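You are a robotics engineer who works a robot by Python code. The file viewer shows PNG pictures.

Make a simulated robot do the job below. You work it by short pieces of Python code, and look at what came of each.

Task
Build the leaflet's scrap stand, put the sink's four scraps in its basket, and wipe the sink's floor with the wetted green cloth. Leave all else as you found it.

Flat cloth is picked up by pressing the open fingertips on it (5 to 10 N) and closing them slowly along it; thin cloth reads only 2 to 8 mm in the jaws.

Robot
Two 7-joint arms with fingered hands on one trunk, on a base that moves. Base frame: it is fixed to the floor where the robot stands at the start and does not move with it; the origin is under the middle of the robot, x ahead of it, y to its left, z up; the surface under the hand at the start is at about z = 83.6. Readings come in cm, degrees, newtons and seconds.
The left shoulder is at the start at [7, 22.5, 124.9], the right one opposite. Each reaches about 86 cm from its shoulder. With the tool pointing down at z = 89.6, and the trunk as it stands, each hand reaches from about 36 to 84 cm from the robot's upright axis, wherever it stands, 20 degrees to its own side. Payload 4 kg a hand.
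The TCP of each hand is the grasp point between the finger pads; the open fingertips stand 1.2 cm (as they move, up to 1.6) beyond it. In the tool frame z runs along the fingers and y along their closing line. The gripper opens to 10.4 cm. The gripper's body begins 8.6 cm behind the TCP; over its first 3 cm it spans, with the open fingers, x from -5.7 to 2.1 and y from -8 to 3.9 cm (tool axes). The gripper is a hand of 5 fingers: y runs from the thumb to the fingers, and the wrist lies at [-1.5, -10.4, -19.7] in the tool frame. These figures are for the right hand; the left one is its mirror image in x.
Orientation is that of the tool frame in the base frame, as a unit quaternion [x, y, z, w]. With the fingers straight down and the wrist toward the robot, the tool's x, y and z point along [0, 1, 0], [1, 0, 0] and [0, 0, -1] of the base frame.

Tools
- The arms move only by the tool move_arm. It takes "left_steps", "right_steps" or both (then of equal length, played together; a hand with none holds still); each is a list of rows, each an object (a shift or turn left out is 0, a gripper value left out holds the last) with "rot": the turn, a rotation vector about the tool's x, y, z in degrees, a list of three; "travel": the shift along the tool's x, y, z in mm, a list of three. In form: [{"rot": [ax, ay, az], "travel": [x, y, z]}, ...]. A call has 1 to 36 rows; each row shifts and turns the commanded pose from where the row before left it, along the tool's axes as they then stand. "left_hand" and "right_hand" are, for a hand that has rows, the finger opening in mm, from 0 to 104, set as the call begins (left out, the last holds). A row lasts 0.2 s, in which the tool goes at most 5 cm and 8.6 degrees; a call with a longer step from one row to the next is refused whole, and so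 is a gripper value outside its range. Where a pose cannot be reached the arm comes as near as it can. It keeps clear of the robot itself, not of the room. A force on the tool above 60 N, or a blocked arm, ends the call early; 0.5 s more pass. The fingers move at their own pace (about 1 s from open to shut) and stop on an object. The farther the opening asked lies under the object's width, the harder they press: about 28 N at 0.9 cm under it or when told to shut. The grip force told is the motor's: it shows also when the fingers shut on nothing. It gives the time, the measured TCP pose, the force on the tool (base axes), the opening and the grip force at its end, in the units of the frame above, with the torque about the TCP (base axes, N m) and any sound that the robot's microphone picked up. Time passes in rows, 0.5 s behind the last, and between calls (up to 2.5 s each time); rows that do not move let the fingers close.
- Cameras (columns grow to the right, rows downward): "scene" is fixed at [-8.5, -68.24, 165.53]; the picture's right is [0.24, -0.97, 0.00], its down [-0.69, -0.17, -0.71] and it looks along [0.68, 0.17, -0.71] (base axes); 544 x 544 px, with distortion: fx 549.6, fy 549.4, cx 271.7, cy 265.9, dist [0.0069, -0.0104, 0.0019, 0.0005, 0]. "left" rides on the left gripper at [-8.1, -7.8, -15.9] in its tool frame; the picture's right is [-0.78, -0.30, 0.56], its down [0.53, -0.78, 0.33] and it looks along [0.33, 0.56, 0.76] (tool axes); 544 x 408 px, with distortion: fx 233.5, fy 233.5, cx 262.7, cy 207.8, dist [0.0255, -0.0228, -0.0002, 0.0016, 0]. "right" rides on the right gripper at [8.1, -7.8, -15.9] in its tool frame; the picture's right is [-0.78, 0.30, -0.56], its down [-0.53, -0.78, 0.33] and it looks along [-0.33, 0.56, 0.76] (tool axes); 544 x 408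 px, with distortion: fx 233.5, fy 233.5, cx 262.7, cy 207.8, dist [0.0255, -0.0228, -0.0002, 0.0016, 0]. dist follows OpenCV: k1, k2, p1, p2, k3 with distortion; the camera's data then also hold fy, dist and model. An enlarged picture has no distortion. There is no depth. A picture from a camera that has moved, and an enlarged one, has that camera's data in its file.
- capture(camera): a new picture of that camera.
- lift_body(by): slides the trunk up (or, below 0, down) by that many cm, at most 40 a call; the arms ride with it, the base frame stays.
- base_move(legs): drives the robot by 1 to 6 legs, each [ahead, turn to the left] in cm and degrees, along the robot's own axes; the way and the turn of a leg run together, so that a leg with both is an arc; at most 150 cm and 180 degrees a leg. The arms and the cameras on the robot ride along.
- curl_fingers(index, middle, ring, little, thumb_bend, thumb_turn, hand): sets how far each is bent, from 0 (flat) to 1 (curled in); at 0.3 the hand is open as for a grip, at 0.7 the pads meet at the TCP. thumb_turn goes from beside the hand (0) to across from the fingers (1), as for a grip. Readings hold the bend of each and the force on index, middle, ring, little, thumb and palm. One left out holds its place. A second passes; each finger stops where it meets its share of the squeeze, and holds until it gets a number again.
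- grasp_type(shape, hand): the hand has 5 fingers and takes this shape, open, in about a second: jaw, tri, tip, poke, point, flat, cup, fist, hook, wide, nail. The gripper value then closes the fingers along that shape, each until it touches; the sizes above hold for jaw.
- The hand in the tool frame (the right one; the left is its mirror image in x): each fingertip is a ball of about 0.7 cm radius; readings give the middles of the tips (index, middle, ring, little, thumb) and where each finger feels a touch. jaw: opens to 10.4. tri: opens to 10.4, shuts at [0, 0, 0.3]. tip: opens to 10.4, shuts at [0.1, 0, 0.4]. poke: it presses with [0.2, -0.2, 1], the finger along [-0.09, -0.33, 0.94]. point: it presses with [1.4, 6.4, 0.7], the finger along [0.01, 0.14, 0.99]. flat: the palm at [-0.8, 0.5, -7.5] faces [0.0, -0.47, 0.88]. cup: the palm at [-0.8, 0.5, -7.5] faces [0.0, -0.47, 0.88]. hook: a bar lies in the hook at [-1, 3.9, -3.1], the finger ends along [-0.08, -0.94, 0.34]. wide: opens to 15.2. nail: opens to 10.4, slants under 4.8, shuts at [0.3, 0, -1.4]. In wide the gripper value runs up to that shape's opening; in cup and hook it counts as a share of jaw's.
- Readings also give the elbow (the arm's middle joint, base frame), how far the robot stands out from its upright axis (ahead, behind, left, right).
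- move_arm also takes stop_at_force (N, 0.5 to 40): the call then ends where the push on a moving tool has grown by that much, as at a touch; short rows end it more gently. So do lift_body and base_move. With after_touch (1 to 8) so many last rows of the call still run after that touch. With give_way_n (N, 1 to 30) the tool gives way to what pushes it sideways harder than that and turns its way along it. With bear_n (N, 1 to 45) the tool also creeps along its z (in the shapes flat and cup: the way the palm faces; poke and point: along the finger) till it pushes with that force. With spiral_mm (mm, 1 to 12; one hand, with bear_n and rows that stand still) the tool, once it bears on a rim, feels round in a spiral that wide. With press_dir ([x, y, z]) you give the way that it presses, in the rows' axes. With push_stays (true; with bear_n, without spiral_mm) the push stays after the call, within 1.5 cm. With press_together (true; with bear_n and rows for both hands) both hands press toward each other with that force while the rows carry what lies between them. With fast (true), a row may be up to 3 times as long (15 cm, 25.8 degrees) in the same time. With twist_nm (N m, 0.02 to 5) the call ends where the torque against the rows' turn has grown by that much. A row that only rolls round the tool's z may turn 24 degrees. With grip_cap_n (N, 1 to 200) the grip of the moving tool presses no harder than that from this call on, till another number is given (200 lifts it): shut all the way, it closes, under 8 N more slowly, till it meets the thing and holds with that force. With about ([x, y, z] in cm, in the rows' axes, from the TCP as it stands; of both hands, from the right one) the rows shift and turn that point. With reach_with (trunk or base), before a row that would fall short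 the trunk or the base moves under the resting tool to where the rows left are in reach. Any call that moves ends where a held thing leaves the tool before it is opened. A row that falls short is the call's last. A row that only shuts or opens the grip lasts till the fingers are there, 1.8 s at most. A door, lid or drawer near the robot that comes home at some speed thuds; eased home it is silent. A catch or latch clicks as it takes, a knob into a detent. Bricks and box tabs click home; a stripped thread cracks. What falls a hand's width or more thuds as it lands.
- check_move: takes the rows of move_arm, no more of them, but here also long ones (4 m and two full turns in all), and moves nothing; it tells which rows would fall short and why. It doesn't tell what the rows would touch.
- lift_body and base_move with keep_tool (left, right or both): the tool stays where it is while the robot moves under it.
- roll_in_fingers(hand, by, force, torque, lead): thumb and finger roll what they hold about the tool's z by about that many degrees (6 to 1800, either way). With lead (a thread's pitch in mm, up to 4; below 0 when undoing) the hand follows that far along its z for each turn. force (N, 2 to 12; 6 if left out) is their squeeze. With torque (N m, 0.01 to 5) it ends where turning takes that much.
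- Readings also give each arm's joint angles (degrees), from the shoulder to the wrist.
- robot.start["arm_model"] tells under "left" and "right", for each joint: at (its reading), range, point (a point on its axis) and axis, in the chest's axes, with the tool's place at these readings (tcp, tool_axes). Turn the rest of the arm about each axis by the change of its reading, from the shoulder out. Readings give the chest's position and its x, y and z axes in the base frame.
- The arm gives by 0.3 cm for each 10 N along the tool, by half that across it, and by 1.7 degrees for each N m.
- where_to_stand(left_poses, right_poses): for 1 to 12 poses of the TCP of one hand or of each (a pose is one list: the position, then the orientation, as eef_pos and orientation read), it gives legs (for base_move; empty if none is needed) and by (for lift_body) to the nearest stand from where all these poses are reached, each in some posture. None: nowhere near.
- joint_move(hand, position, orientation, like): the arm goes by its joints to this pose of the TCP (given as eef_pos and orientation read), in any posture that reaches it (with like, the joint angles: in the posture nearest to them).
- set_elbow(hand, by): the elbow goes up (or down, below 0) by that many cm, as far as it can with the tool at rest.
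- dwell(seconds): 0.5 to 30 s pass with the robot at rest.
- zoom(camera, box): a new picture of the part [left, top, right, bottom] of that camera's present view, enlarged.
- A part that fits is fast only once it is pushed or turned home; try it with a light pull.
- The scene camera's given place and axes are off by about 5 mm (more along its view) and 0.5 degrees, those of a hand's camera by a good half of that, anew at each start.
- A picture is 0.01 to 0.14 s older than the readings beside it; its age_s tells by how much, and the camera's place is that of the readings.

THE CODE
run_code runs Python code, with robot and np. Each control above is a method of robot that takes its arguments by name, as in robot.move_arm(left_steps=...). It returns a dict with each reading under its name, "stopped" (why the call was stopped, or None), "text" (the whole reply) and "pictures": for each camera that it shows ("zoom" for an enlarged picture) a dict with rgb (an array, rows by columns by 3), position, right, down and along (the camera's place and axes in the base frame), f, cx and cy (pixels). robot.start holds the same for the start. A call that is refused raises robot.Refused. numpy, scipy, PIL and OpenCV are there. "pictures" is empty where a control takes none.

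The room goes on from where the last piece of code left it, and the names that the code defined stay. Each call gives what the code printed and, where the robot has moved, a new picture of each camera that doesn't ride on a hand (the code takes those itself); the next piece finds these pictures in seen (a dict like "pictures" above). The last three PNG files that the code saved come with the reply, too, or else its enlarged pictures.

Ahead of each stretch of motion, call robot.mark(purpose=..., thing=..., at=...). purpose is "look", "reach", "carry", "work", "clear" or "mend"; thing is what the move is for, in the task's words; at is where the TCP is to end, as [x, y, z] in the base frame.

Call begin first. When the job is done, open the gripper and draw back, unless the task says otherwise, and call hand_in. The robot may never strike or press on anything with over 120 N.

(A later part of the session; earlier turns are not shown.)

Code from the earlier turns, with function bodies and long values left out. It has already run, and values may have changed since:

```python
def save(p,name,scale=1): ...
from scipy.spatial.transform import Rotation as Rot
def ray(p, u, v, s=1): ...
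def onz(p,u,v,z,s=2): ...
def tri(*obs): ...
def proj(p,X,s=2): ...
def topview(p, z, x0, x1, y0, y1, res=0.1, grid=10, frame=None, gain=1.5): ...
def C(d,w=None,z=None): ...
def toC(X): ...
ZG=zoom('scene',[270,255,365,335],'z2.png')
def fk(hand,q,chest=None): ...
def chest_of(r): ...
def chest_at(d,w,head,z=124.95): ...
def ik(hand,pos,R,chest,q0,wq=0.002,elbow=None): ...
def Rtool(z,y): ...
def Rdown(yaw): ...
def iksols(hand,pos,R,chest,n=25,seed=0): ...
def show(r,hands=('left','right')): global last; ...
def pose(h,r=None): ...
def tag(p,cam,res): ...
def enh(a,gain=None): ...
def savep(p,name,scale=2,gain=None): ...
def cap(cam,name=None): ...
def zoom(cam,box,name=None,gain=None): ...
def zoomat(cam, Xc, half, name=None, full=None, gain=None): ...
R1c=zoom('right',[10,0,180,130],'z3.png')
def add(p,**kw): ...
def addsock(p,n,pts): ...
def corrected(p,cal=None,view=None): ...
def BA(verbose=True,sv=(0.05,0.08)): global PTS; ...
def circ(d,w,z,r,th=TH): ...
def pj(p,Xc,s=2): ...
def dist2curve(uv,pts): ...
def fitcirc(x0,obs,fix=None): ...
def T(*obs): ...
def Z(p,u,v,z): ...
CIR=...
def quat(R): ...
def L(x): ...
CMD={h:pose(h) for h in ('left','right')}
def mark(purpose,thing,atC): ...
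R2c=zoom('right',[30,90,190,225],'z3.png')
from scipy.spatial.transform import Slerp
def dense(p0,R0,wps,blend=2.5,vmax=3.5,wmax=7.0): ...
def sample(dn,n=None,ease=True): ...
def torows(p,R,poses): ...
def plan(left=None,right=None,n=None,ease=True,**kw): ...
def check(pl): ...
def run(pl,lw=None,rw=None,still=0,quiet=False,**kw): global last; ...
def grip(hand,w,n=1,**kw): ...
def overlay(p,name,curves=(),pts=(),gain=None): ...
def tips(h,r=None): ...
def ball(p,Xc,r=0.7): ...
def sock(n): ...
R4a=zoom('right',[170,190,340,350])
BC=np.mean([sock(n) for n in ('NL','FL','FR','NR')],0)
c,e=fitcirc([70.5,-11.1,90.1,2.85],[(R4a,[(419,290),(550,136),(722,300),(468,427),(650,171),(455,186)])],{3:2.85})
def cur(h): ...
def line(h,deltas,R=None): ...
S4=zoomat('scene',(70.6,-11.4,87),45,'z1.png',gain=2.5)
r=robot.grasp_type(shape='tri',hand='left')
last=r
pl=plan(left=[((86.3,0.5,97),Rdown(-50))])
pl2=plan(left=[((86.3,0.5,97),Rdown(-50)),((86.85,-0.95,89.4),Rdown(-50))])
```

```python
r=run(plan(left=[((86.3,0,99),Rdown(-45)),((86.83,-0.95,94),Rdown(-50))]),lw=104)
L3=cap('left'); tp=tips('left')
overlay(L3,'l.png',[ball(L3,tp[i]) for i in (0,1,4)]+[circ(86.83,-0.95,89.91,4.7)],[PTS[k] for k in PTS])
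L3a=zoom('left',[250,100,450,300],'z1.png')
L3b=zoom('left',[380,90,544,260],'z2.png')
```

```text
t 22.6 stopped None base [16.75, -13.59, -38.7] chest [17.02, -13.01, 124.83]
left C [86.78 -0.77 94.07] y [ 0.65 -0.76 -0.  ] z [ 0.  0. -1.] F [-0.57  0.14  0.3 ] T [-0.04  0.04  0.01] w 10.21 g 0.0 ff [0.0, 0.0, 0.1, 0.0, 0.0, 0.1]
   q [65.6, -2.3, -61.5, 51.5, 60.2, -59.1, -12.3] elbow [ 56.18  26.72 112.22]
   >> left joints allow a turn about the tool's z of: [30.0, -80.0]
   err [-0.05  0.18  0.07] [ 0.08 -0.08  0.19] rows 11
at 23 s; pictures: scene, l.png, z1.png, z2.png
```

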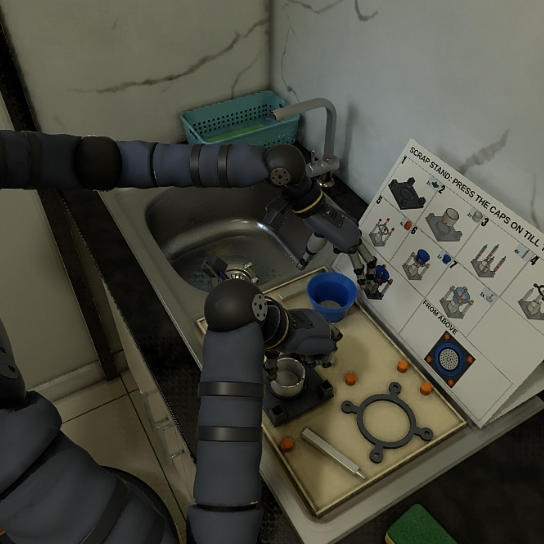

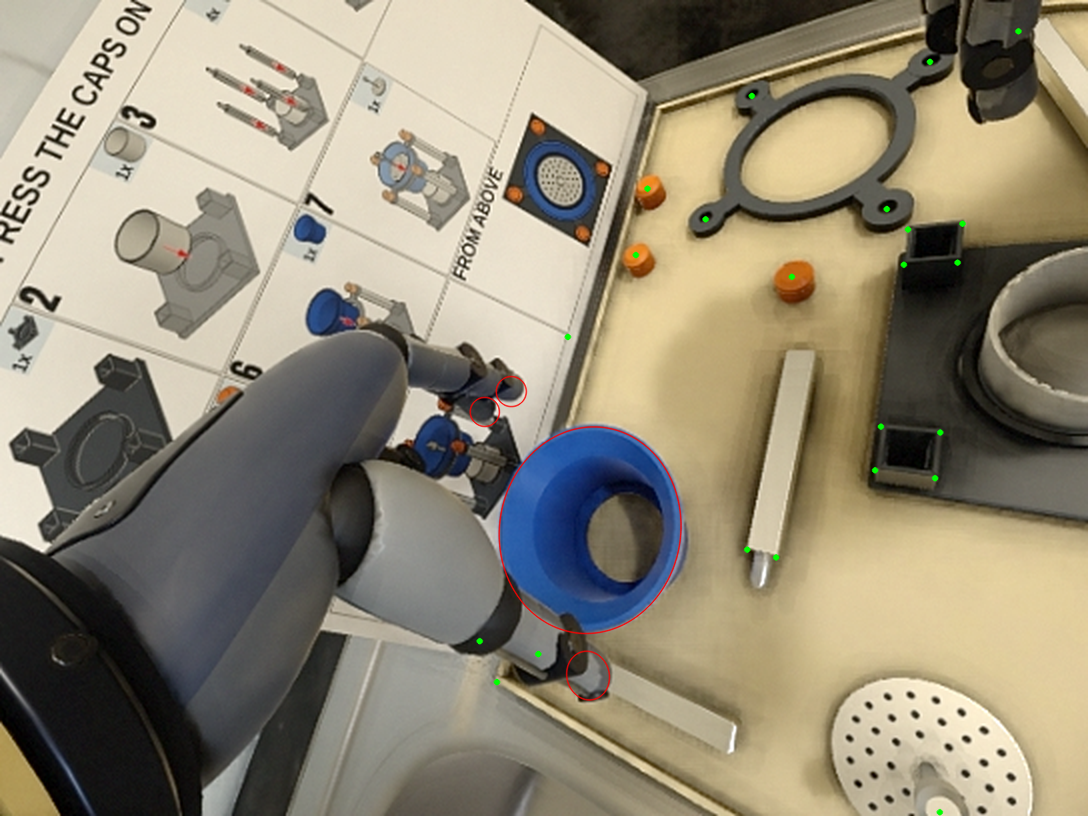

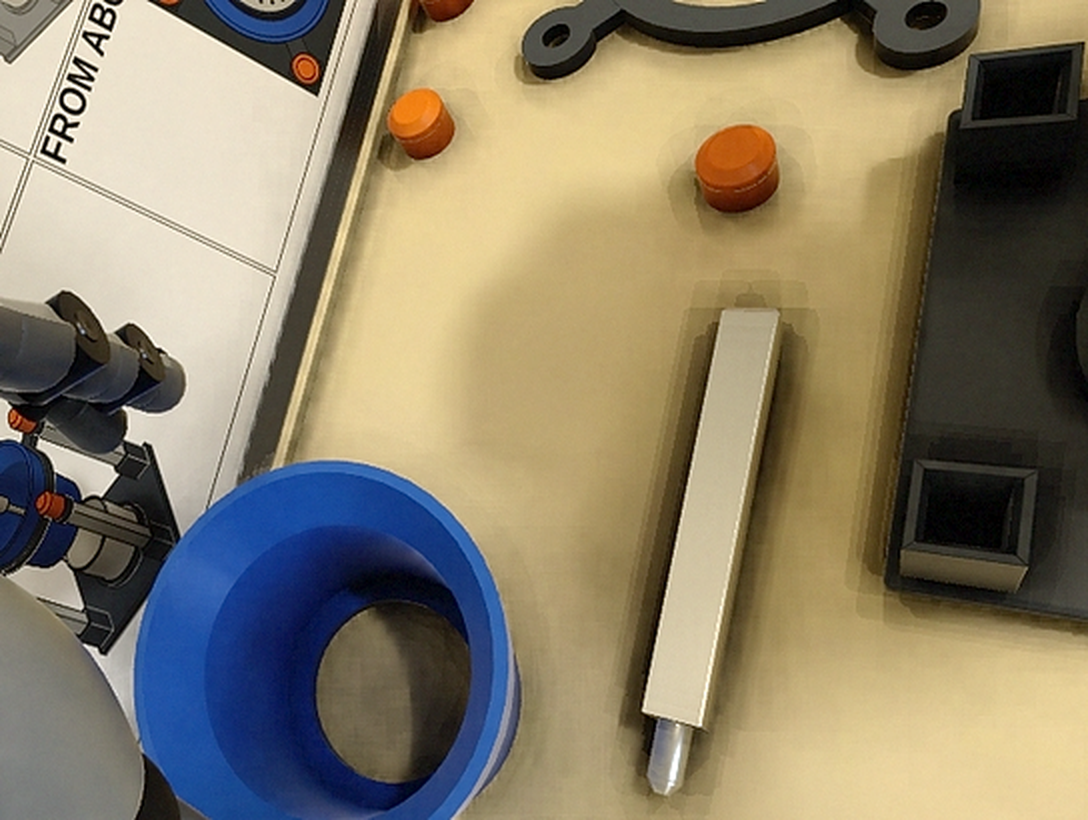

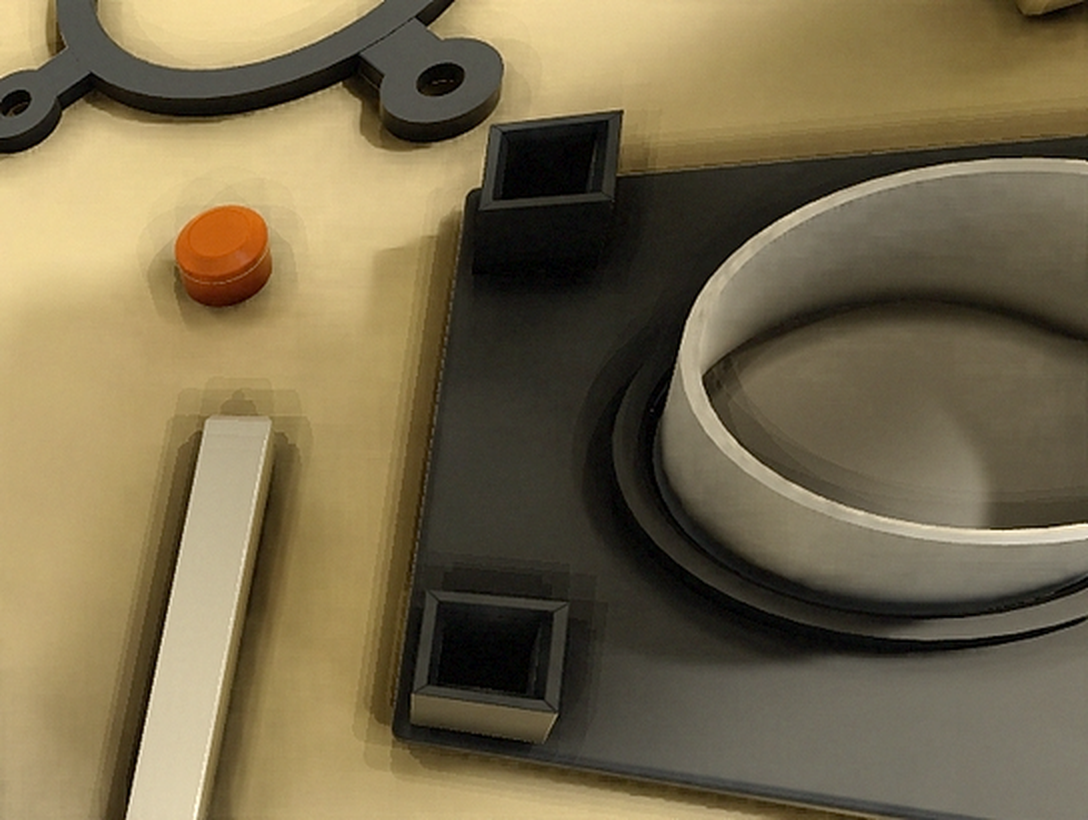

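```python
add(L3a,h2=(556,36),h1=(926,16),cap3=(415,110),cap2=(731,151),lfDiv=(276,273),Csf=(641,712),Csn=(701,728))
addsock(L3a,'sFL',[(1031,563),(902,548),(914,460),(1038,467)])
addsock(L3b,'sFL',[(559,712),(413,694),(427,590),(569,601)])
addsock(L3b,'sFR',[(615,201),(480,210),(490,124),(622,110)])
add(L3b,h1=(440,80),cap2=(218,235))
BA(True); print()
CIR['basket'][1].append((L3a,[(135,680),(325,460),(510,690),(200,515)]))
bk,e=fitcirc(*CIR['basket']); print(bk,e)
off=toC(pose('left')[0])-cur('left'); print(off)
r=run(plan(left=[((bk[0]-off[0],bk[1]-off[1],89.45),None)]),stop_at_force=4)
print(tips('left'))
```

```text
rms px 1.6327319028118261
  big ('sNL1', 'scene', array([ 0.36, -3.57]))
  big ('sFL1', 'scene', array([ 1.63, -3.74]))
  big ('sNR3', 'right4.0', array([-3.67, -1.6 ]))
  big ('sFL1', 'right8.9', array([-1.84,  3.03]))
  big ('sFR2', 'right8.9', array([ 4.34, -0.83]))
  big ('cap3', 'right8.9', array([2.42, 3.97]))
  big ('sNL4', 'right14.1', array([ 1.76, -3.76]))
scene [-0.15  0.38 -0.37  0.02 -0.14 -0.48] sd [0.17 0.21 0.19 0.1  0.1  0.12]
left [ 0.1  -0.04  0.46 -0.12 -0.14 -0.08] sd [0.13 0.11 0.19 0.13 0.15 0.1 ]
right [ 0.1  -0.16 -0.36  0.16 -0.09 -0.05] sd [0.13 0.1  0.18 0.1  0.09 0.09]
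left0 [ 0.   -0.01  0.   -0.02 -0.01 -0.  ]
left22.6 [ 0.01 -0.01 -0.04 -0.02 -0.02  0.  ]
left4.0 [-0.01 -0.    0.03  0.03  0.01  0.02]
right0 [ 0.03  0.02  0.    0.02 -0.05  0.07]
right10.7 [ 0.05 -0.02 -0.02 -0.04  0.03 -0.04]
right14.1 [-0.06 -0.01 -0.01  0.01  0.01 -0.04]
right4.0 [ 0.05  0.04  0.02  0.04 -0.01  0.05]
right8.9 [-0.07 -0.01  0.02  0.    0.02 -0.02]
A1 [66.74  6.14 85.57]; A2 [67.86  5.74 85.62]; Bsl [89.7   6.32 85.61]; Csf [80.49 -1.88 85.55]; Csn [79.31 -1.86 85.51]; Dbf [ 69.03 -20.15  85.32]; Dsf [ 72.33 -29.49  85.4 ]; cap1 [ 64.94 -20.67  85.87]; cap2 [ 80.66 -16.    85.82]; cap3 [ 89.94 -18.5   85.87]; cap4 [ 90.49 -23.88  85.74]; drain [82.34 32.1  64.58]; h1 [ 77.12 -19.95  85.02]; h2 [ 86.23 -21.1   85.08]; h3 [ 85.08 -30.25  85.09]; h4 [ 75.98 -29.11  85.05]; knob [73.58  4.18 89.73]; levertip [105.15  33.51  94.78]; lfBL [93.83  7.2  85.52]; lfDiv [ 93.72 -12.91  85.5 ]; sFL1 [74.39 -5.95 87.38]; sFL2 [76.2  -5.94 87.34]; sFL3 [76.19 -7.75 87.35]; sFL4 [74.39 -7.74 87.37]; sFR1 [ 74.34 -15.13  87.26]; sFR2 [ 76.13 -15.16  87.29]; sFR3 [ 76.13 -16.97  87.28]; sFR4 [ 74.32 -16.94  87.29]; sNL1 [65.23 -5.88 87.43]; sNL2 [66.98 -5.89 87.34]; sNL3 [67.01 -7.68 87.32]; sNL4 [65.2  -7.66 87.39]; sNR1 [ 65.16 -15.06  87.35]; sNR2 [ 66.93 -15.13  87.37]; sNR3 [ 66.93 -16.9   87.31]; sNR4 [ 65.13 -16.89  87.31]; trayFL [92.26  8.89 84.95]; trayNL [63.36  9.11 84.87]; pt sd [0.08 0.07 0.22]

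[86.75 -0.94 89.99  4.69] 3.6871421305299608
[-0.05  0.18  0.07]
t 24.9 stopped None base [16.75, -13.59, -38.7] chest [17.02, -13.02, 124.88]
left C [86.71 -1.15 89.49] y [ 0.65 -0.76 -0.  ] z [ 0.  0. -1.] F [-0.49 -0.21 -0.7 ] T [ 0.03  0.   -0.02] w 10.21 g 0.1 ff [0.0, 0.0, 0.0, 0.0, 0.0, 0.1]
   q [66.5, -2.6, -72.8, 46.2, 68.8, -49.9, -13.3] elbow [ 56.44  26.04 112.18]
   >> left joints allow a turn about the tool's z of: [20.0, -80.0]
   err [-0.09 -0.04  0.04] [ 0.16 -0.01  0.3 ] rows 4
[[89.78 -6.17 89.2 ]
 [91.16 -5.08 89.05]
 [88.15  1.   95.05]
 [88.9   1.76 95.65]
 [82.84  3.47 89.26]]
at 25 s; pictures: scene
```

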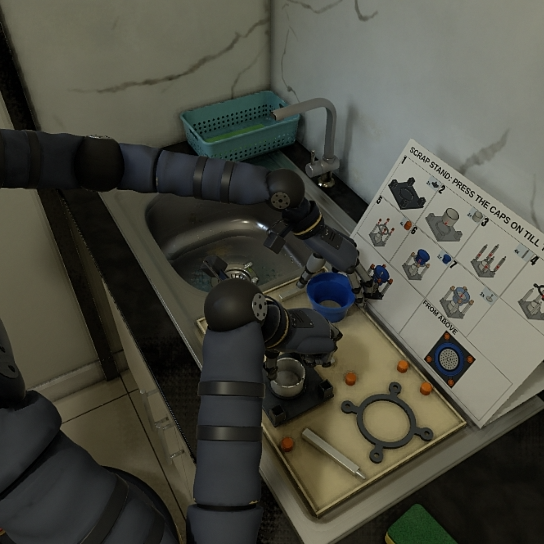

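```python
r=grip('left',70,grip_cap_n=10); print(r['left_fingertips'])
```

```text
t 26.2 stopped None base [16.75, -13.59, -38.7] chest [17.03, -13.01, 124.88]
left C [86.74 -1.11 89.47] y [ 0.65 -0.76 -0.  ] z [ 0.  0. -1.] F [-0.28 -0.57 -0.4 ] T [-0.02 -0.01  0.01] w 8.55 g 9.7 ff [5.8, 3.5, 0.0, 0.1, 9.2, 0.0]
   q [66.5, -2.6, -72.8, 46.1, 68.8, -49.9, -13.3] elbow [ 56.44  26.04 112.18]
   >> left_touch: [[-0.79, 4.55, -0.45], [0.79, 4.49, 0.23], -, -, [0.06, -4.56, -0.32]]
   >> left joints allow a turn about the tool's z of: [20.0, -80.0]
   err [-0.06  0.01  0.02] [ 0.16 -0.01  0.3 ] rows 1
[[-0.86, 4.97, 0.34], [0.88, 5.0, 0.45], [2.52, -0.76, -6.06], [3.59, -0.69, -6.63], [0.01, -5.12, 0.23]]
at 26 s; pictures: scene
```

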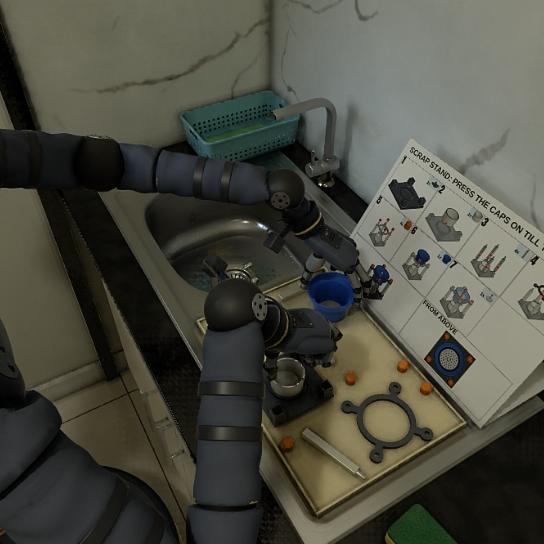

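```python
mark('carry','basket',(76,22,97))
r=run(plan(left=[((86.3,-0.5,95.5),Rdown(-50)),((76,22,97),Rdown(-75))]))
zt=85.55
cb=(Z(L3a,722,311,zt)+Z(L3a,776,312,zt))/2; cs=(PTS['Csf']+PTS['Csn'])/2; print(cb,cs,np.linalg.norm(cs-cb))
aC=(cs-cb); aC[2]=0; aC/=np.linalg.norm(aC); yawC=np.degrees(np.arctan2(-aC[0],aC[1])); gC=cs-1.5*aC; print(yawC,gC)
mark('reach','post',(gC[0],gC[1],85.5))
r=run(plan(right=[((gC[0]-1,gC[1]-1,93),Rdown(yawC)),((gC[0],gC[1],88),Rdown(yawC))]),rw=30)
print(r['right_fingertips'])
R5a=zoom('right',[170,170,340,320]); tp=tips('right')
overlay(R5a,'z1.png',[ball(R5a,tp[i]) for i in (0,1,4)],[PTS['Csf'],PTS['Csn']])
L4=cap('left','l.png')
```

```text
t 28.9 stopped None base [16.75, -13.59, -38.7] chest [17.14, -12.99, 124.89]
left C [75.96 22.02 96.94] y [ 0.26 -0.97  0.  ] z [ 0. -0. -1.] F [-0.14  0.14 -0.9 ] T [ 0.02 -0.01  0.01] w 8.53 g 10.3 ff [5.9, 3.6, 0.0, 0.0, 9.2, 0.0]
   q [63.7, 38.8, -63.9, 84.4, 94.6, -68.8, -45.4] elbow [ 47.54  47.92 114.04]
   >> left_touch: [[-0.82, 4.58, -0.39], [0.85, 4.51, 0.31], -, -, [0.05, -4.6, -0.3]]
   >> left joints allow a turn about the tool's z of: [130.0, -200.0]
   err [-0.04  0.02 -0.06] [-0.14 -0.21 -0.02] rows 11
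[ 79.75 -11.71  85.55] [79.9  -1.87 85.53] 9.842320356861153
-0.8923729309859828 [79.88 -3.37 85.53]
t 30.9 stopped None base [16.75, -13.59, -38.7] chest [17.06, -12.98, 124.95]
right C [79.85 -3.61 88.05] y [ 1.   -0.01 -0.01] z [-0.01 -0.   -1.  ] F [-0.42 -0.28  0.1 ] T [-0.01  0.01  0.01] w 2.89 g 0.0 ff [0.1, 0.1, 0.0, 0.1, 0.0, 0.0]
   q [32.4, 21.6, -41.5, 99.4, 10.1, -84.9, 48.6] elbow [ 49.5  -27.56  99.36]
   >> left_touch: [[-0.87, 4.56, -0.42], [0.79, 4.54, 0.24], -, -, [0.12, -4.55, -0.29]]
   >> right joints allow a turn about the tool's z of: [70.0, -180.0]
   err [-0.03 -0.24  0.05] [-0.08  0.41  0.3 ] rows 8
[[0.92, 2.21, 0.36], [-0.87, 2.18, 0.35], [-2.53, -0.62, -5.56], [-3.58, -0.88, -6.18], [0.04, -2.35, 0.34]]
at 31 s; pictures: scene, z1.png, l.png
```

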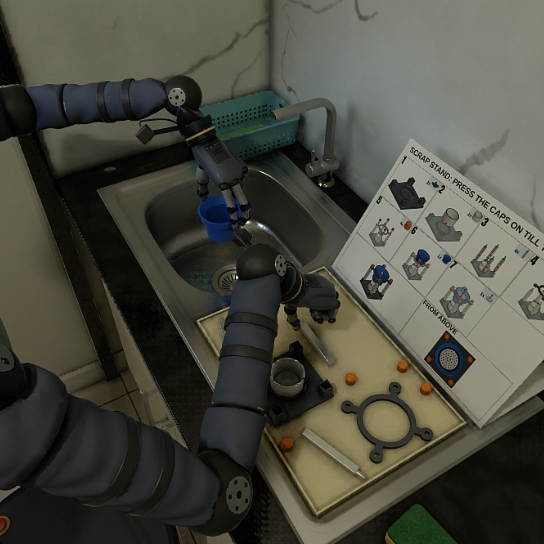

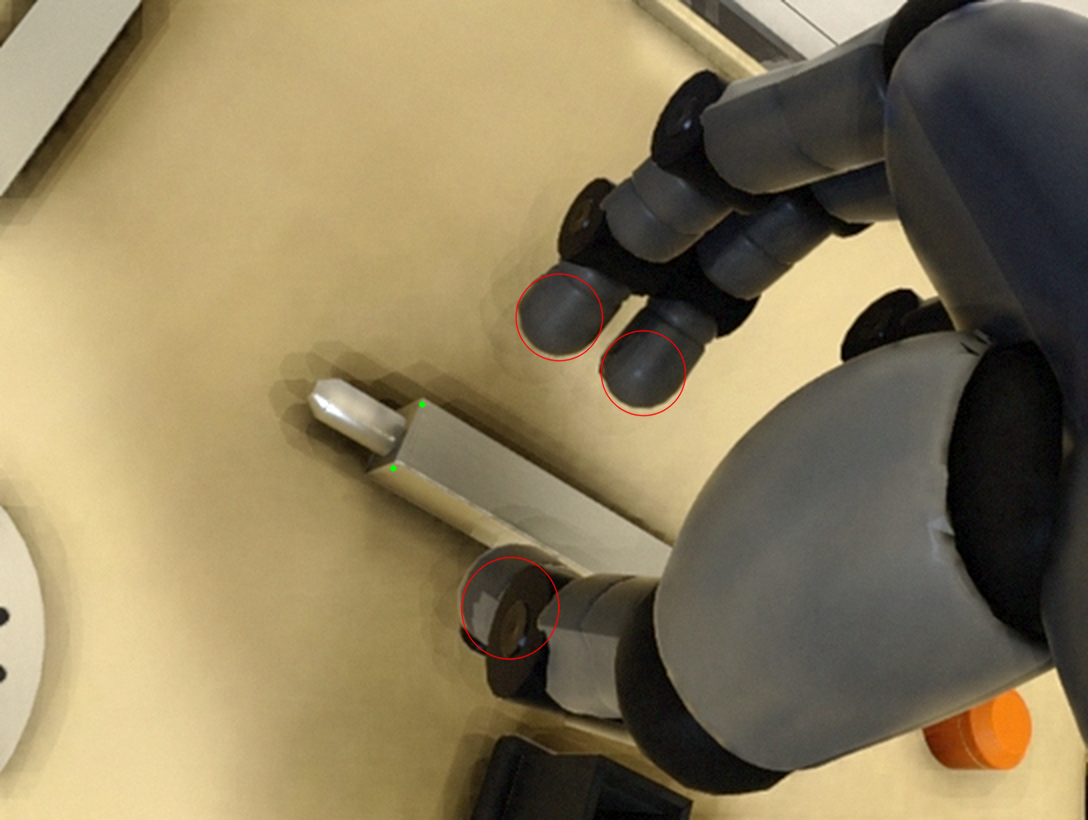

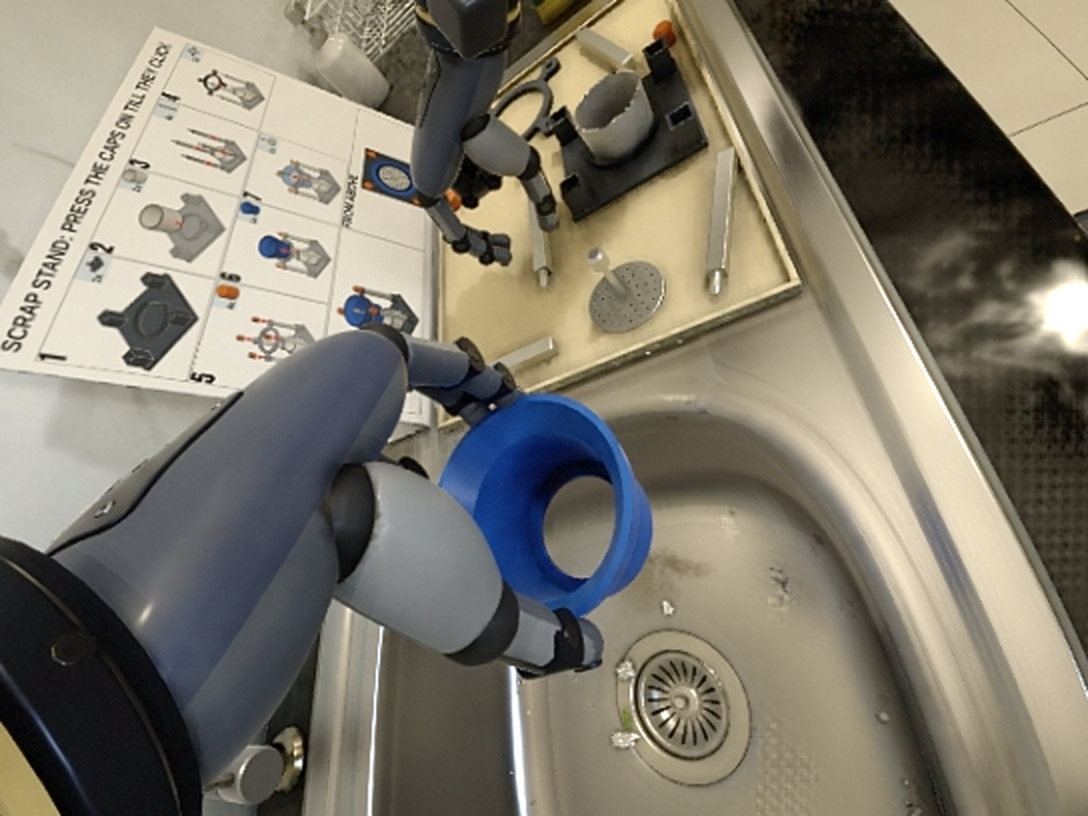

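```python
CMD['right']=(CMD['right'][0]+C(0,-0.2,0),CMD['right'][1])
def touch(h,deltas,F=2.5,back=None,R=None,**kw):
    # rows until a touch; keeps CMD on the row's line
    p0,R0=CMD[h]; pl=line(h,deltas+([back] if back else []),R)
    if back: kw['after_touch']=1
    r=run(pl,stop_at_force=F,quiet=True,**kw); show(r,(h,))
    if r['stopped']:
        m=pose(h)[0]; pts=[p0]+[p for p,_ in pl[h][:len(deltas)]]; best=None
        b=C(back) if back else 0
        for a,c in zip(pts[:-1],pts[1:]):
            v=c-a; t=np.clip((m-b-a)@v/(v@v+1e-12),0,1); q=a+t*v+b
            if best is None or np.linalg.norm(q-m)<np.linalg.norm(best-m): best=q
        CMD[h]=(best,pl[h][-1][1])
    print('   cmd',cur(h)); return r
r=touch('right',[(0,0.1,-1.0),(0,0.05,-0.8),(0,0,-0.4),(0,0,-0.2),(0,0,-0.15),(0,0,-0.15),(0,0,-0.15),(0,0,-0.15)],F=2,back=(0,0,0.06))
print(tips('right'))
```

```text
t 33.9 stopped None base [16.75, -13.59, -38.7] chest [17.04, -12.99, 124.95]
right C [80.07 -3.21 85.36] y [ 1.   -0.01 -0.  ] z [-0. -0. -1.] F [-0.64  0.49  1.9 ] T [-0.   -0.01 -0.02] w 2.95 g 0.1 ff [0.2, 0.3, 0.0, 0.1, 0.4, 0.0]
   q [30.8, 20.7, -42.3, 96.1, 8.2, -80.9, 49.2] elbow [ 49.13 -26.93  98.62]
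   >> left_touch: [[-0.88, 4.54, -0.32], [0.84, 4.4, 0.4], -, -, [0.04, -4.66, -0.22]]
   >> right_touch: [-, [-1.31, 2.12, 1.26], -, -, [0.34, -2.6, 1.21]]
   >> right joints allow a turn about the tool's z of: [80.0, -160.0]
   >> a touch in row 8; it went on from row 9
   cmd [79.88 -3.42 85.06]
[[82.29 -2.32 84.99]
 [82.35 -4.14 84.95]
 [79.45 -5.73 90.92]
 [79.18 -6.78 91.55]
 [77.72 -3.14 85.03]]
at 34 s; pictures: scene
```

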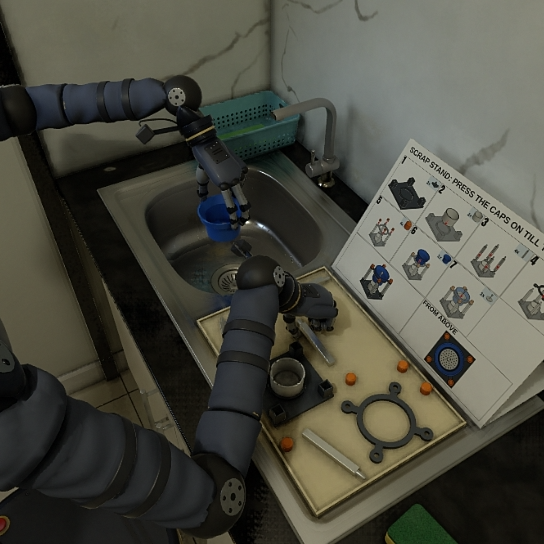

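```python
def touch(h,deltas,F=2.5,back=None,R=None,**kw):
    p0,R0=CMD[h]; pl=line(h,deltas+([back] if back else []),R)
    if back: kw['after_touch']=1
    r=run(pl,stop_at_force=F,quiet=True,**kw); show(r,(h,))
    if r['stopped'] or 'a touch in row' in r['text']:
        m=pose(h)[0]; pts=[p0]+[p for p,_ in pl[h][:len(deltas)]]; best=None
        b=C(back) if back else 0
        for a,c in zip(pts[:-1],pts[1:]):
            v=c-a; t=np.clip((m-b-a)@v/(v@v+1e-12),0,1); q=a+t*v+b
            if best is None or np.linalg.norm(q-m)<np.linalg.norm(best-m): best=q
        CMD[h]=(best,pl[h][-1][1])
    print('   cmd',cur(h)); return r
CMD['right']=(C(79.92,-3.38,85.33),CMD['right'][1])
r=grip('right',0,grip_cap_n=20); print(r['right_fingertips'])
R6a=zoom('right',[190,190,340,310]); tp=tips('right')
overlay(R6a,'z1.png',[],[PTS['Csf'],PTS['Csn']])
L4a=zoomat('left',(79,-5,86),50,'z2.png',full=L4)
S5=zoomat('scene',(80,-6,86),45,'z3.png')
```

```text
t 34.8 stopped None base [16.75, -13.59, -38.7] chest [17.03, -12.97, 124.95]
right C [79.97 -3.27 85.36] y [ 1.   -0.01 -0.  ] z [-0. -0. -1.] F [-0.07  0.64  1.7 ] T [0.   0.01 0.04] w 0.75 g 0.0 ff [0.0, 2.6, 0.1, 0.0, 1.9, 0.0]
   q [30.8, 20.7, -42.3, 96.1, 8.2, -80.9, 49.2] elbow [ 48.98 -26.89  98.55]
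   >> left_touch: [[-0.87, 4.5, -0.26], [0.77, 4.48, 0.27], -, -, [0.03, -4.7, -0.22]]
   >> right_touch: [-, [-0.89, 0.67, 0.73], -, -, [0.04, -0.78, 0.47]]
   >> right joints allow a turn about the tool's z of: [80.0, -160.0]
   err [0.05 0.11 0.03] [-0.02  0.26  0.2 ] rows 1
[[0.94, 1.28, 0.41], [-0.75, 1.17, 0.49], [-2.53, -0.62, -5.56], [-3.58, -0.88, -6.18], [0.04, -1.25, 0.43]]
at 35 s; pictures: scene, z1.png, z2.png, z3.png
```

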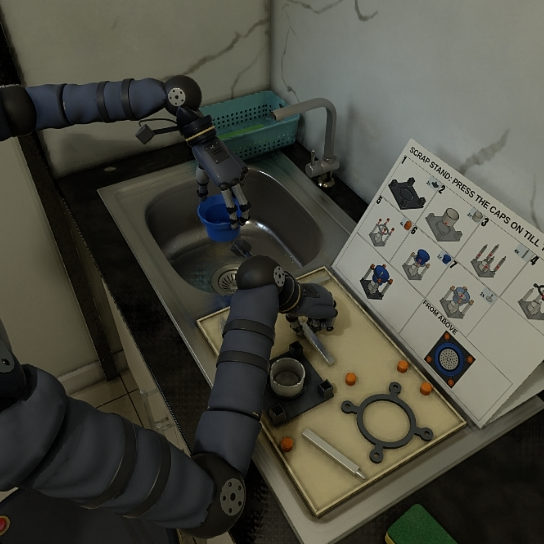

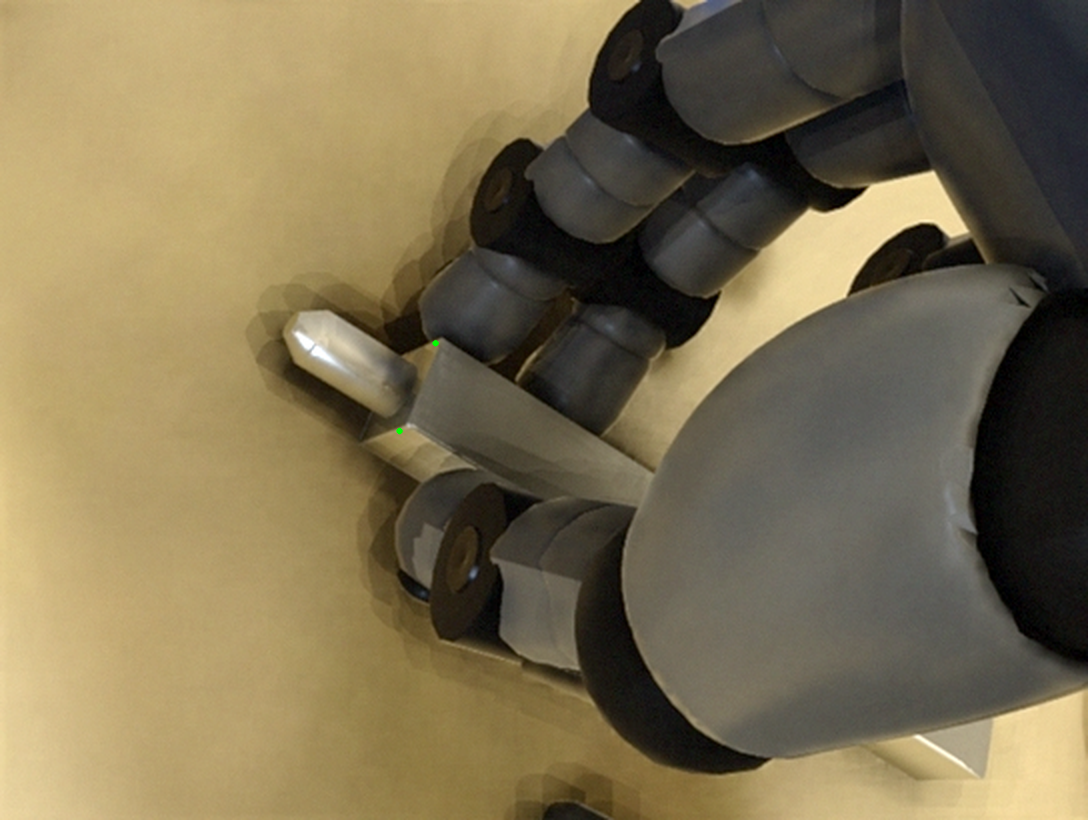

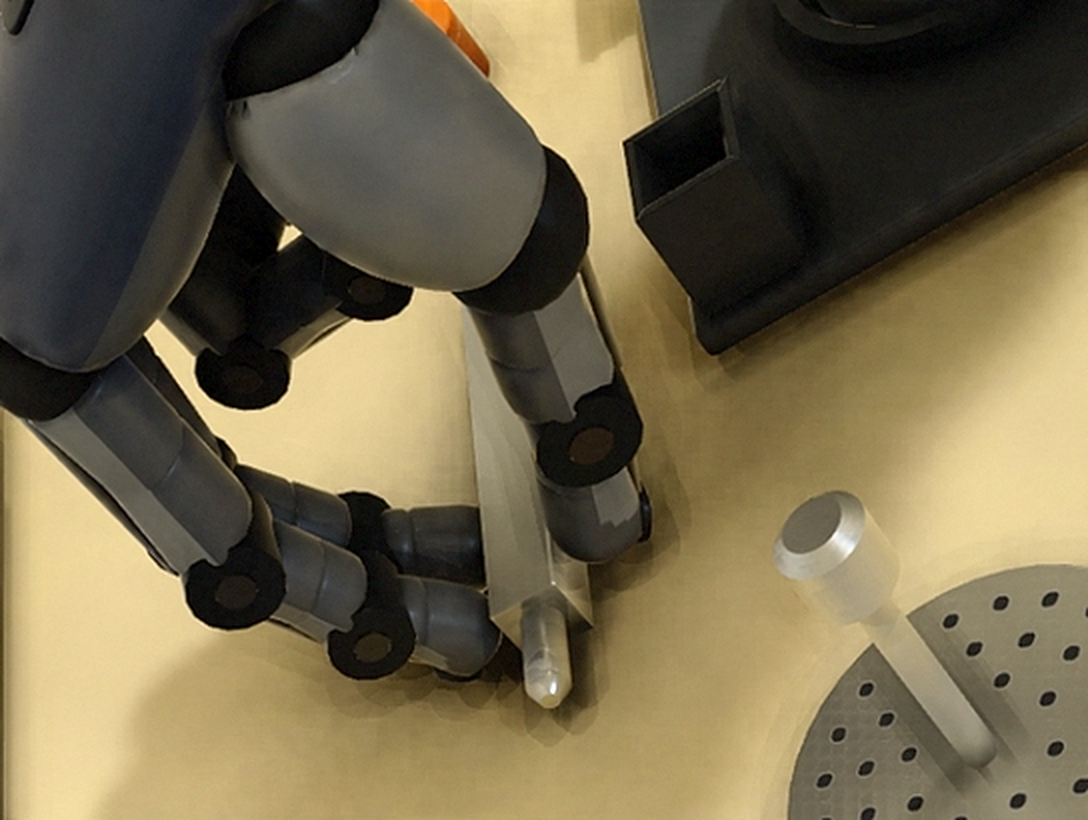

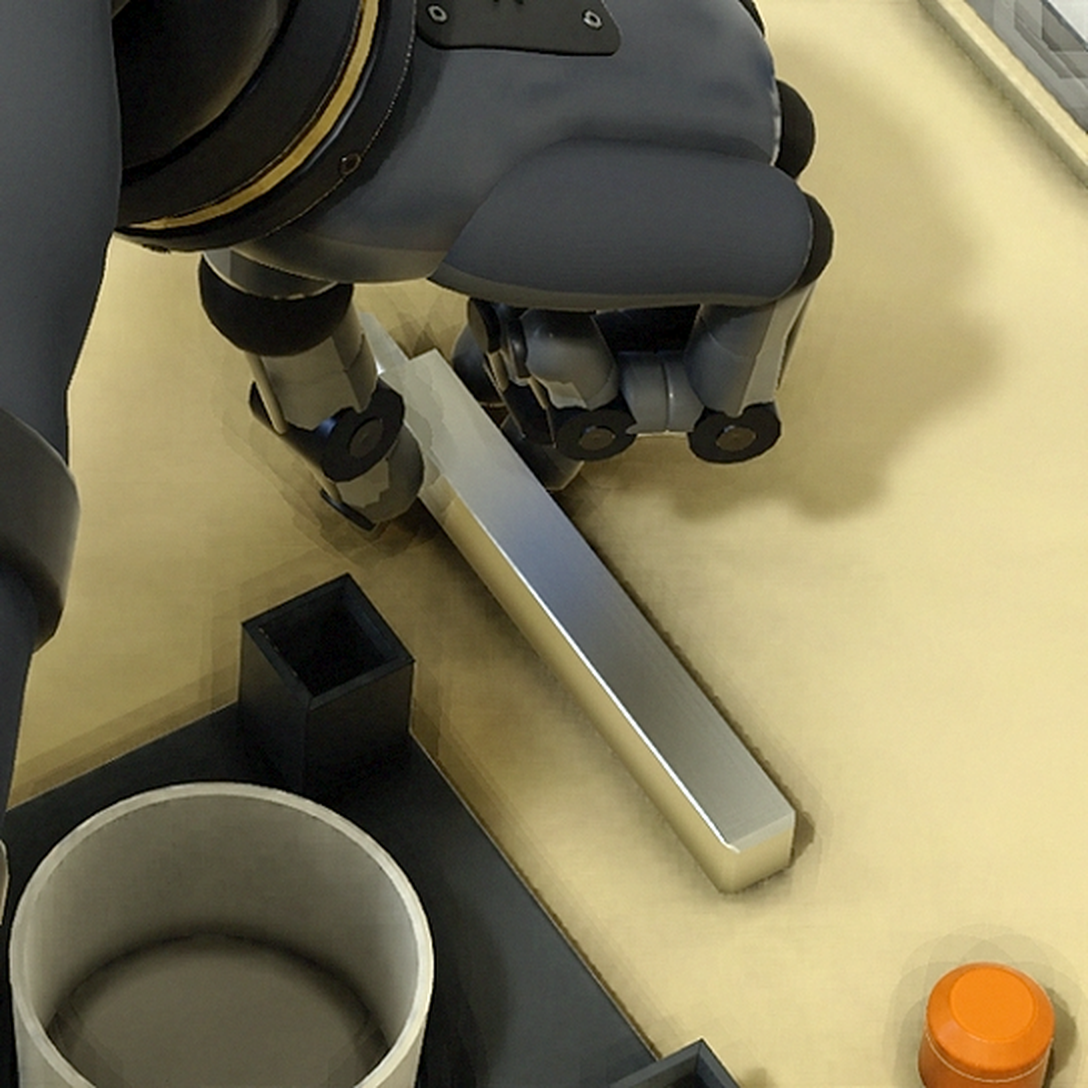

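```python
r=robot.dwell(seconds=0.5); show(r,('right',)); print(r['right_fingertips'])
R6a=zoom('right',[190,190,340,310]); 
overlay(R6a,'z1.png',[],[PTS['Csf'],PTS['Csn']])
```

```text
t 35.4 stopped None base [16.75, -13.59, -38.7] chest [17.04, -12.98, 124.95]
right C [79.97 -3.27 85.35] y [ 1.   -0.01 -0.  ] z [-0. -0. -1.] F [ 0.57 -0.71  0.2 ] T [0.   0.   0.02] w 0.65 g 19.8 ff [4.7, 6.7, 0.0, 0.0, 11.0, 0.0]
   q [30.8, 20.7, -42.3, 96.1, 8.2, -80.9, 49.2] elbow [ 49.03 -27.21  98.78]
   >> left_touch: [[-0.88, 4.48, -0.36], [0.81, 4.42, 0.27], -, -, [-0.03, -4.68, -0.22]]
   >> right_touch: [[0.79, 0.56, 0.44], [-0.93, 0.63, 0.43], -, -, [0.04, -0.58, 0.32]]
[[0.8, 1.08, 0.37], [-0.84, 0.98, 0.4], [-2.47, -0.66, -5.7], [-3.58, -0.75, -6.35], [0.05, -1.12, 0.27]]
at 35 s; pictures: scene, z1.png
```

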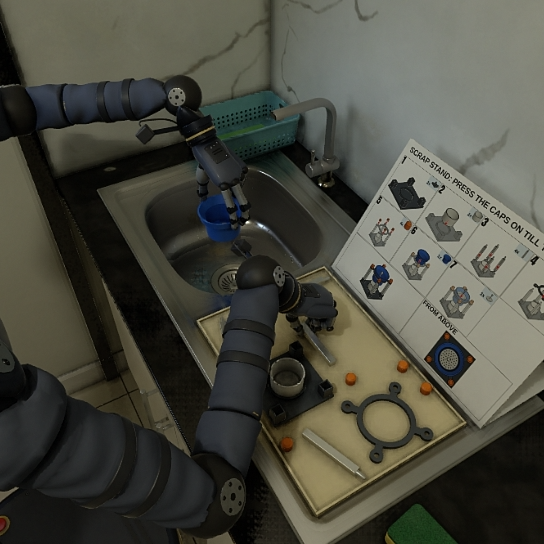

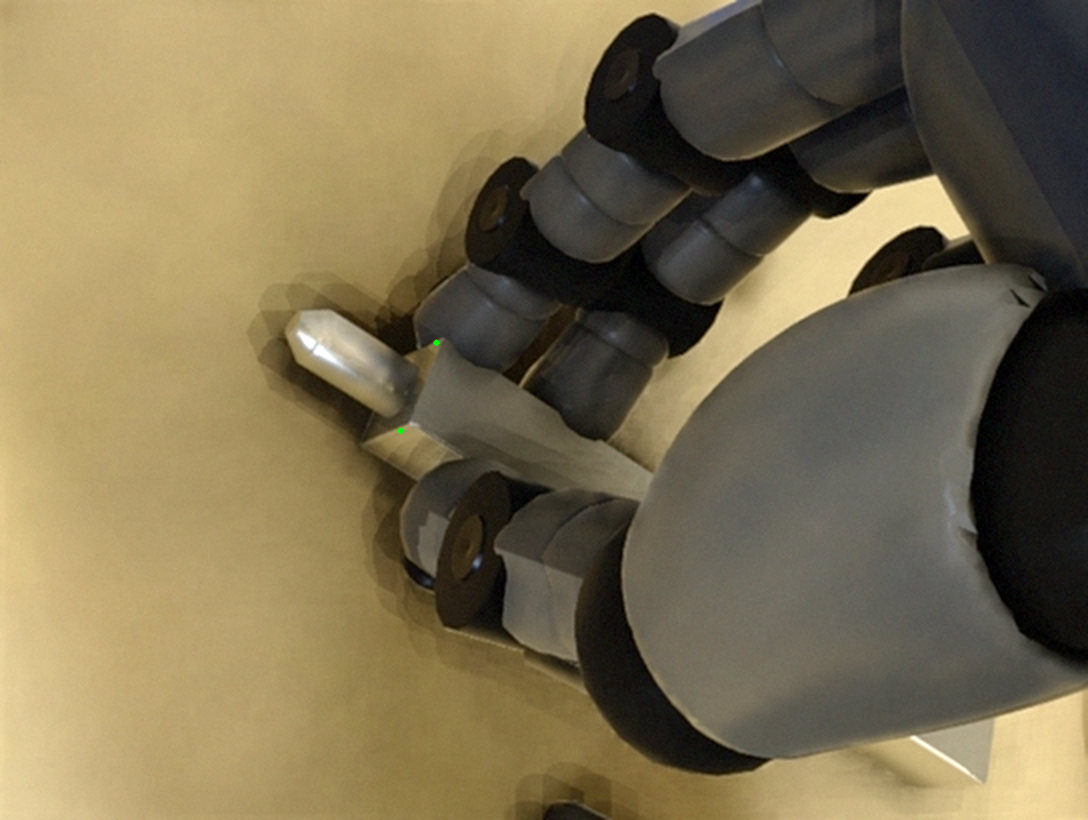

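```python
def Rz(a): return Rot.from_euler('z',a,degrees=True).as_matrix()
def Rax(axC,a): v=C(axC); return Rot.from_rotvec(v/np.linalg.norm(v)*np.radians(a)).as_matrix()
def slerp(Ra,Rb,t): return Slerp([0,1],Rot.from_matrix(np.array([Ra,Rb])))(t).as_matrix()
def armpath(h,poses,q=None):
    ch=chest_of(last); q=np.array(q if q is not None else last[h+'_joint angles'])
    for p,R in poses:
        q,ep,er=ik(h,p,R,ch,q,wq=0.01); _,_,pts,_=fk(h,q,ch)
        print(toC(p).round(1),'q',q.round(0),'e',round(ep,2),round(er,1),'elb',toC(pts[3]).round(0),'wr',toC(pts[5]).round(0))
RUP=Rz(-0.5)@Rtool([0,1,0],[1,0,0])
FL=sock('FL'); R0_=CMD['right'][1]
pl=plan(right=[((79.9,-3.4,88.5),R0_),((78,-5.5,96),slerp(R0_,RUP,0.55)),((FL[0],FL[1]-0.65,98),RUP),((FL[0],FL[1]-0.65,96.7),RUP)])
check(pl)
for p,R in pl['right']: print(toC(p+R@np.array([-8.5,0,0.65])).round(1),end=' ')
print(); armpath('right',pl['right'][::3]+pl['right'][-1:])
```

```text
every row is in reach
right fingertips at the last pose, as now bent (base frame): [[49.1, -59.0, 97.6], [49.0, -58.9, 95.9], [43.5, -62.0, 94.3], [43.0, -62.3, 93.2], [47.5, -57.5, 96.8]]
[ 79.8 -11.9  85.7] [ 79.7 -12.   87.7] [ 79.4 -12.1  87.9] [ 79.2 -12.1  88. ] [ 78.9 -11.9  88.1] [ 78.6 -11.7  88.2] [ 78.4 -11.4  88.5] [ 78.1 -10.9  88.8] [ 77.8 -10.4  89. ] [77.4 -9.9 88.9] [76.9 -9.3 88.8] [76.5 -8.6 88.8] [76. -8. 89.] [75.6 -7.3 89.2] [75.3 -6.9 88.7] [75.3 -6.8 88.2] 
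[79.9 -3.4 86.4] q [ 31.  21. -42.  97.   9. -82.  49.] e 0.0 0.0 elb [ 49. -27.  99.] wr [ 69.  -5. 106.]
[79.3 -4.1 91. ] q [ 27.  26. -31. 106.  22. -76.  50.] e 0.0 0.0 elb [ 47. -31.  99.] wr [ 69. -11. 109.]
[78.5 -5.  94.1] q [ 18.  30. -19. 109.  40. -63.  48.] e 0.01 0.0 elb [ 43. -33.  98.] wr [ 68. -18. 109.]
[77.4 -5.9 96.4] q [  9.  29.  -8. 107.  61. -52.  38.] e 0.01 0.1 elb [ 39. -34.  97.] wr [ 67. -23. 106.]
[76.  -6.9 97.4] q [  2.  20.   3. 102.  85. -50.  21.] e 0.01 0.1 elb [ 35. -30.  94.] wr [ 65. -26. 100.]
[75.3 -7.5 96.7] q [  0.  14.   8.  96.  98. -53.  10.] e 0.01 0.0 elb [ 34. -27.  93.] wr [ 65. -27.  95.]
[75.3 -7.5 96.7] q [  0.  14.   8.  96.  98. -53.  10.] e 0.0 0.0 elb [ 34. -26.  93.] wr [ 65. -27.  95.]
at 35 s; pictures: scene
```

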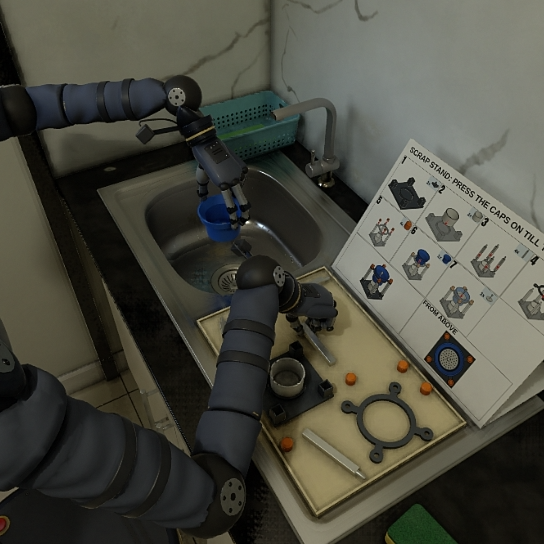

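```python
mark('carry','post',(FL[0],FL[1]-0.65,94.2))
r=run(pl)
L5=zoomat('left',(FL[0],FL[1],92),42,'z1.png',full=L4)
S6=zoomat('scene',(FL[0],FL[1],92),45,'z2.png')
R7=zoom('right',[190,190,380,332],'z3.png')
```

```text
t 39.0 stopped None base [16.75, -13.59, -38.7] chest [17.04, -13.0, 124.95]
right C [75.47 -7.4  96.88] y [ 1.   -0.01 -0.  ] z [ 0.01  1.   -0.  ] F [ 0.21  0.92 -0.9 ] T [ 0.01  0.02 -0.03] w 0.59 g 19.9 ff [9.2, 10.5, 0.0, 0.1, 19.9, 0.0]
   q [-0.7, 19.4, 3.1, 96.5, 103.3, -46.7, 8.9] elbow [ 33.59 -29.79  93.74]
   >> left_touch: [[-0.91, 4.51, -0.33], [0.76, 4.4, 0.21], -, -, [0.08, -4.68, -0.17]]
   >> right_touch: [[0.86, 0.57, 0.3], [-1.06, 0.64, 0.46], -, -, [-0.06, -0.62, 0.35]]
   >> right joints allow a turn about the tool's z of: [180.0, -110.0]
   err [0.17 0.09 0.18] [-0.07  0.03 -0.33] rows 16
at 39 s; pictures: scene, z1.png, z2.png, z3.png
```

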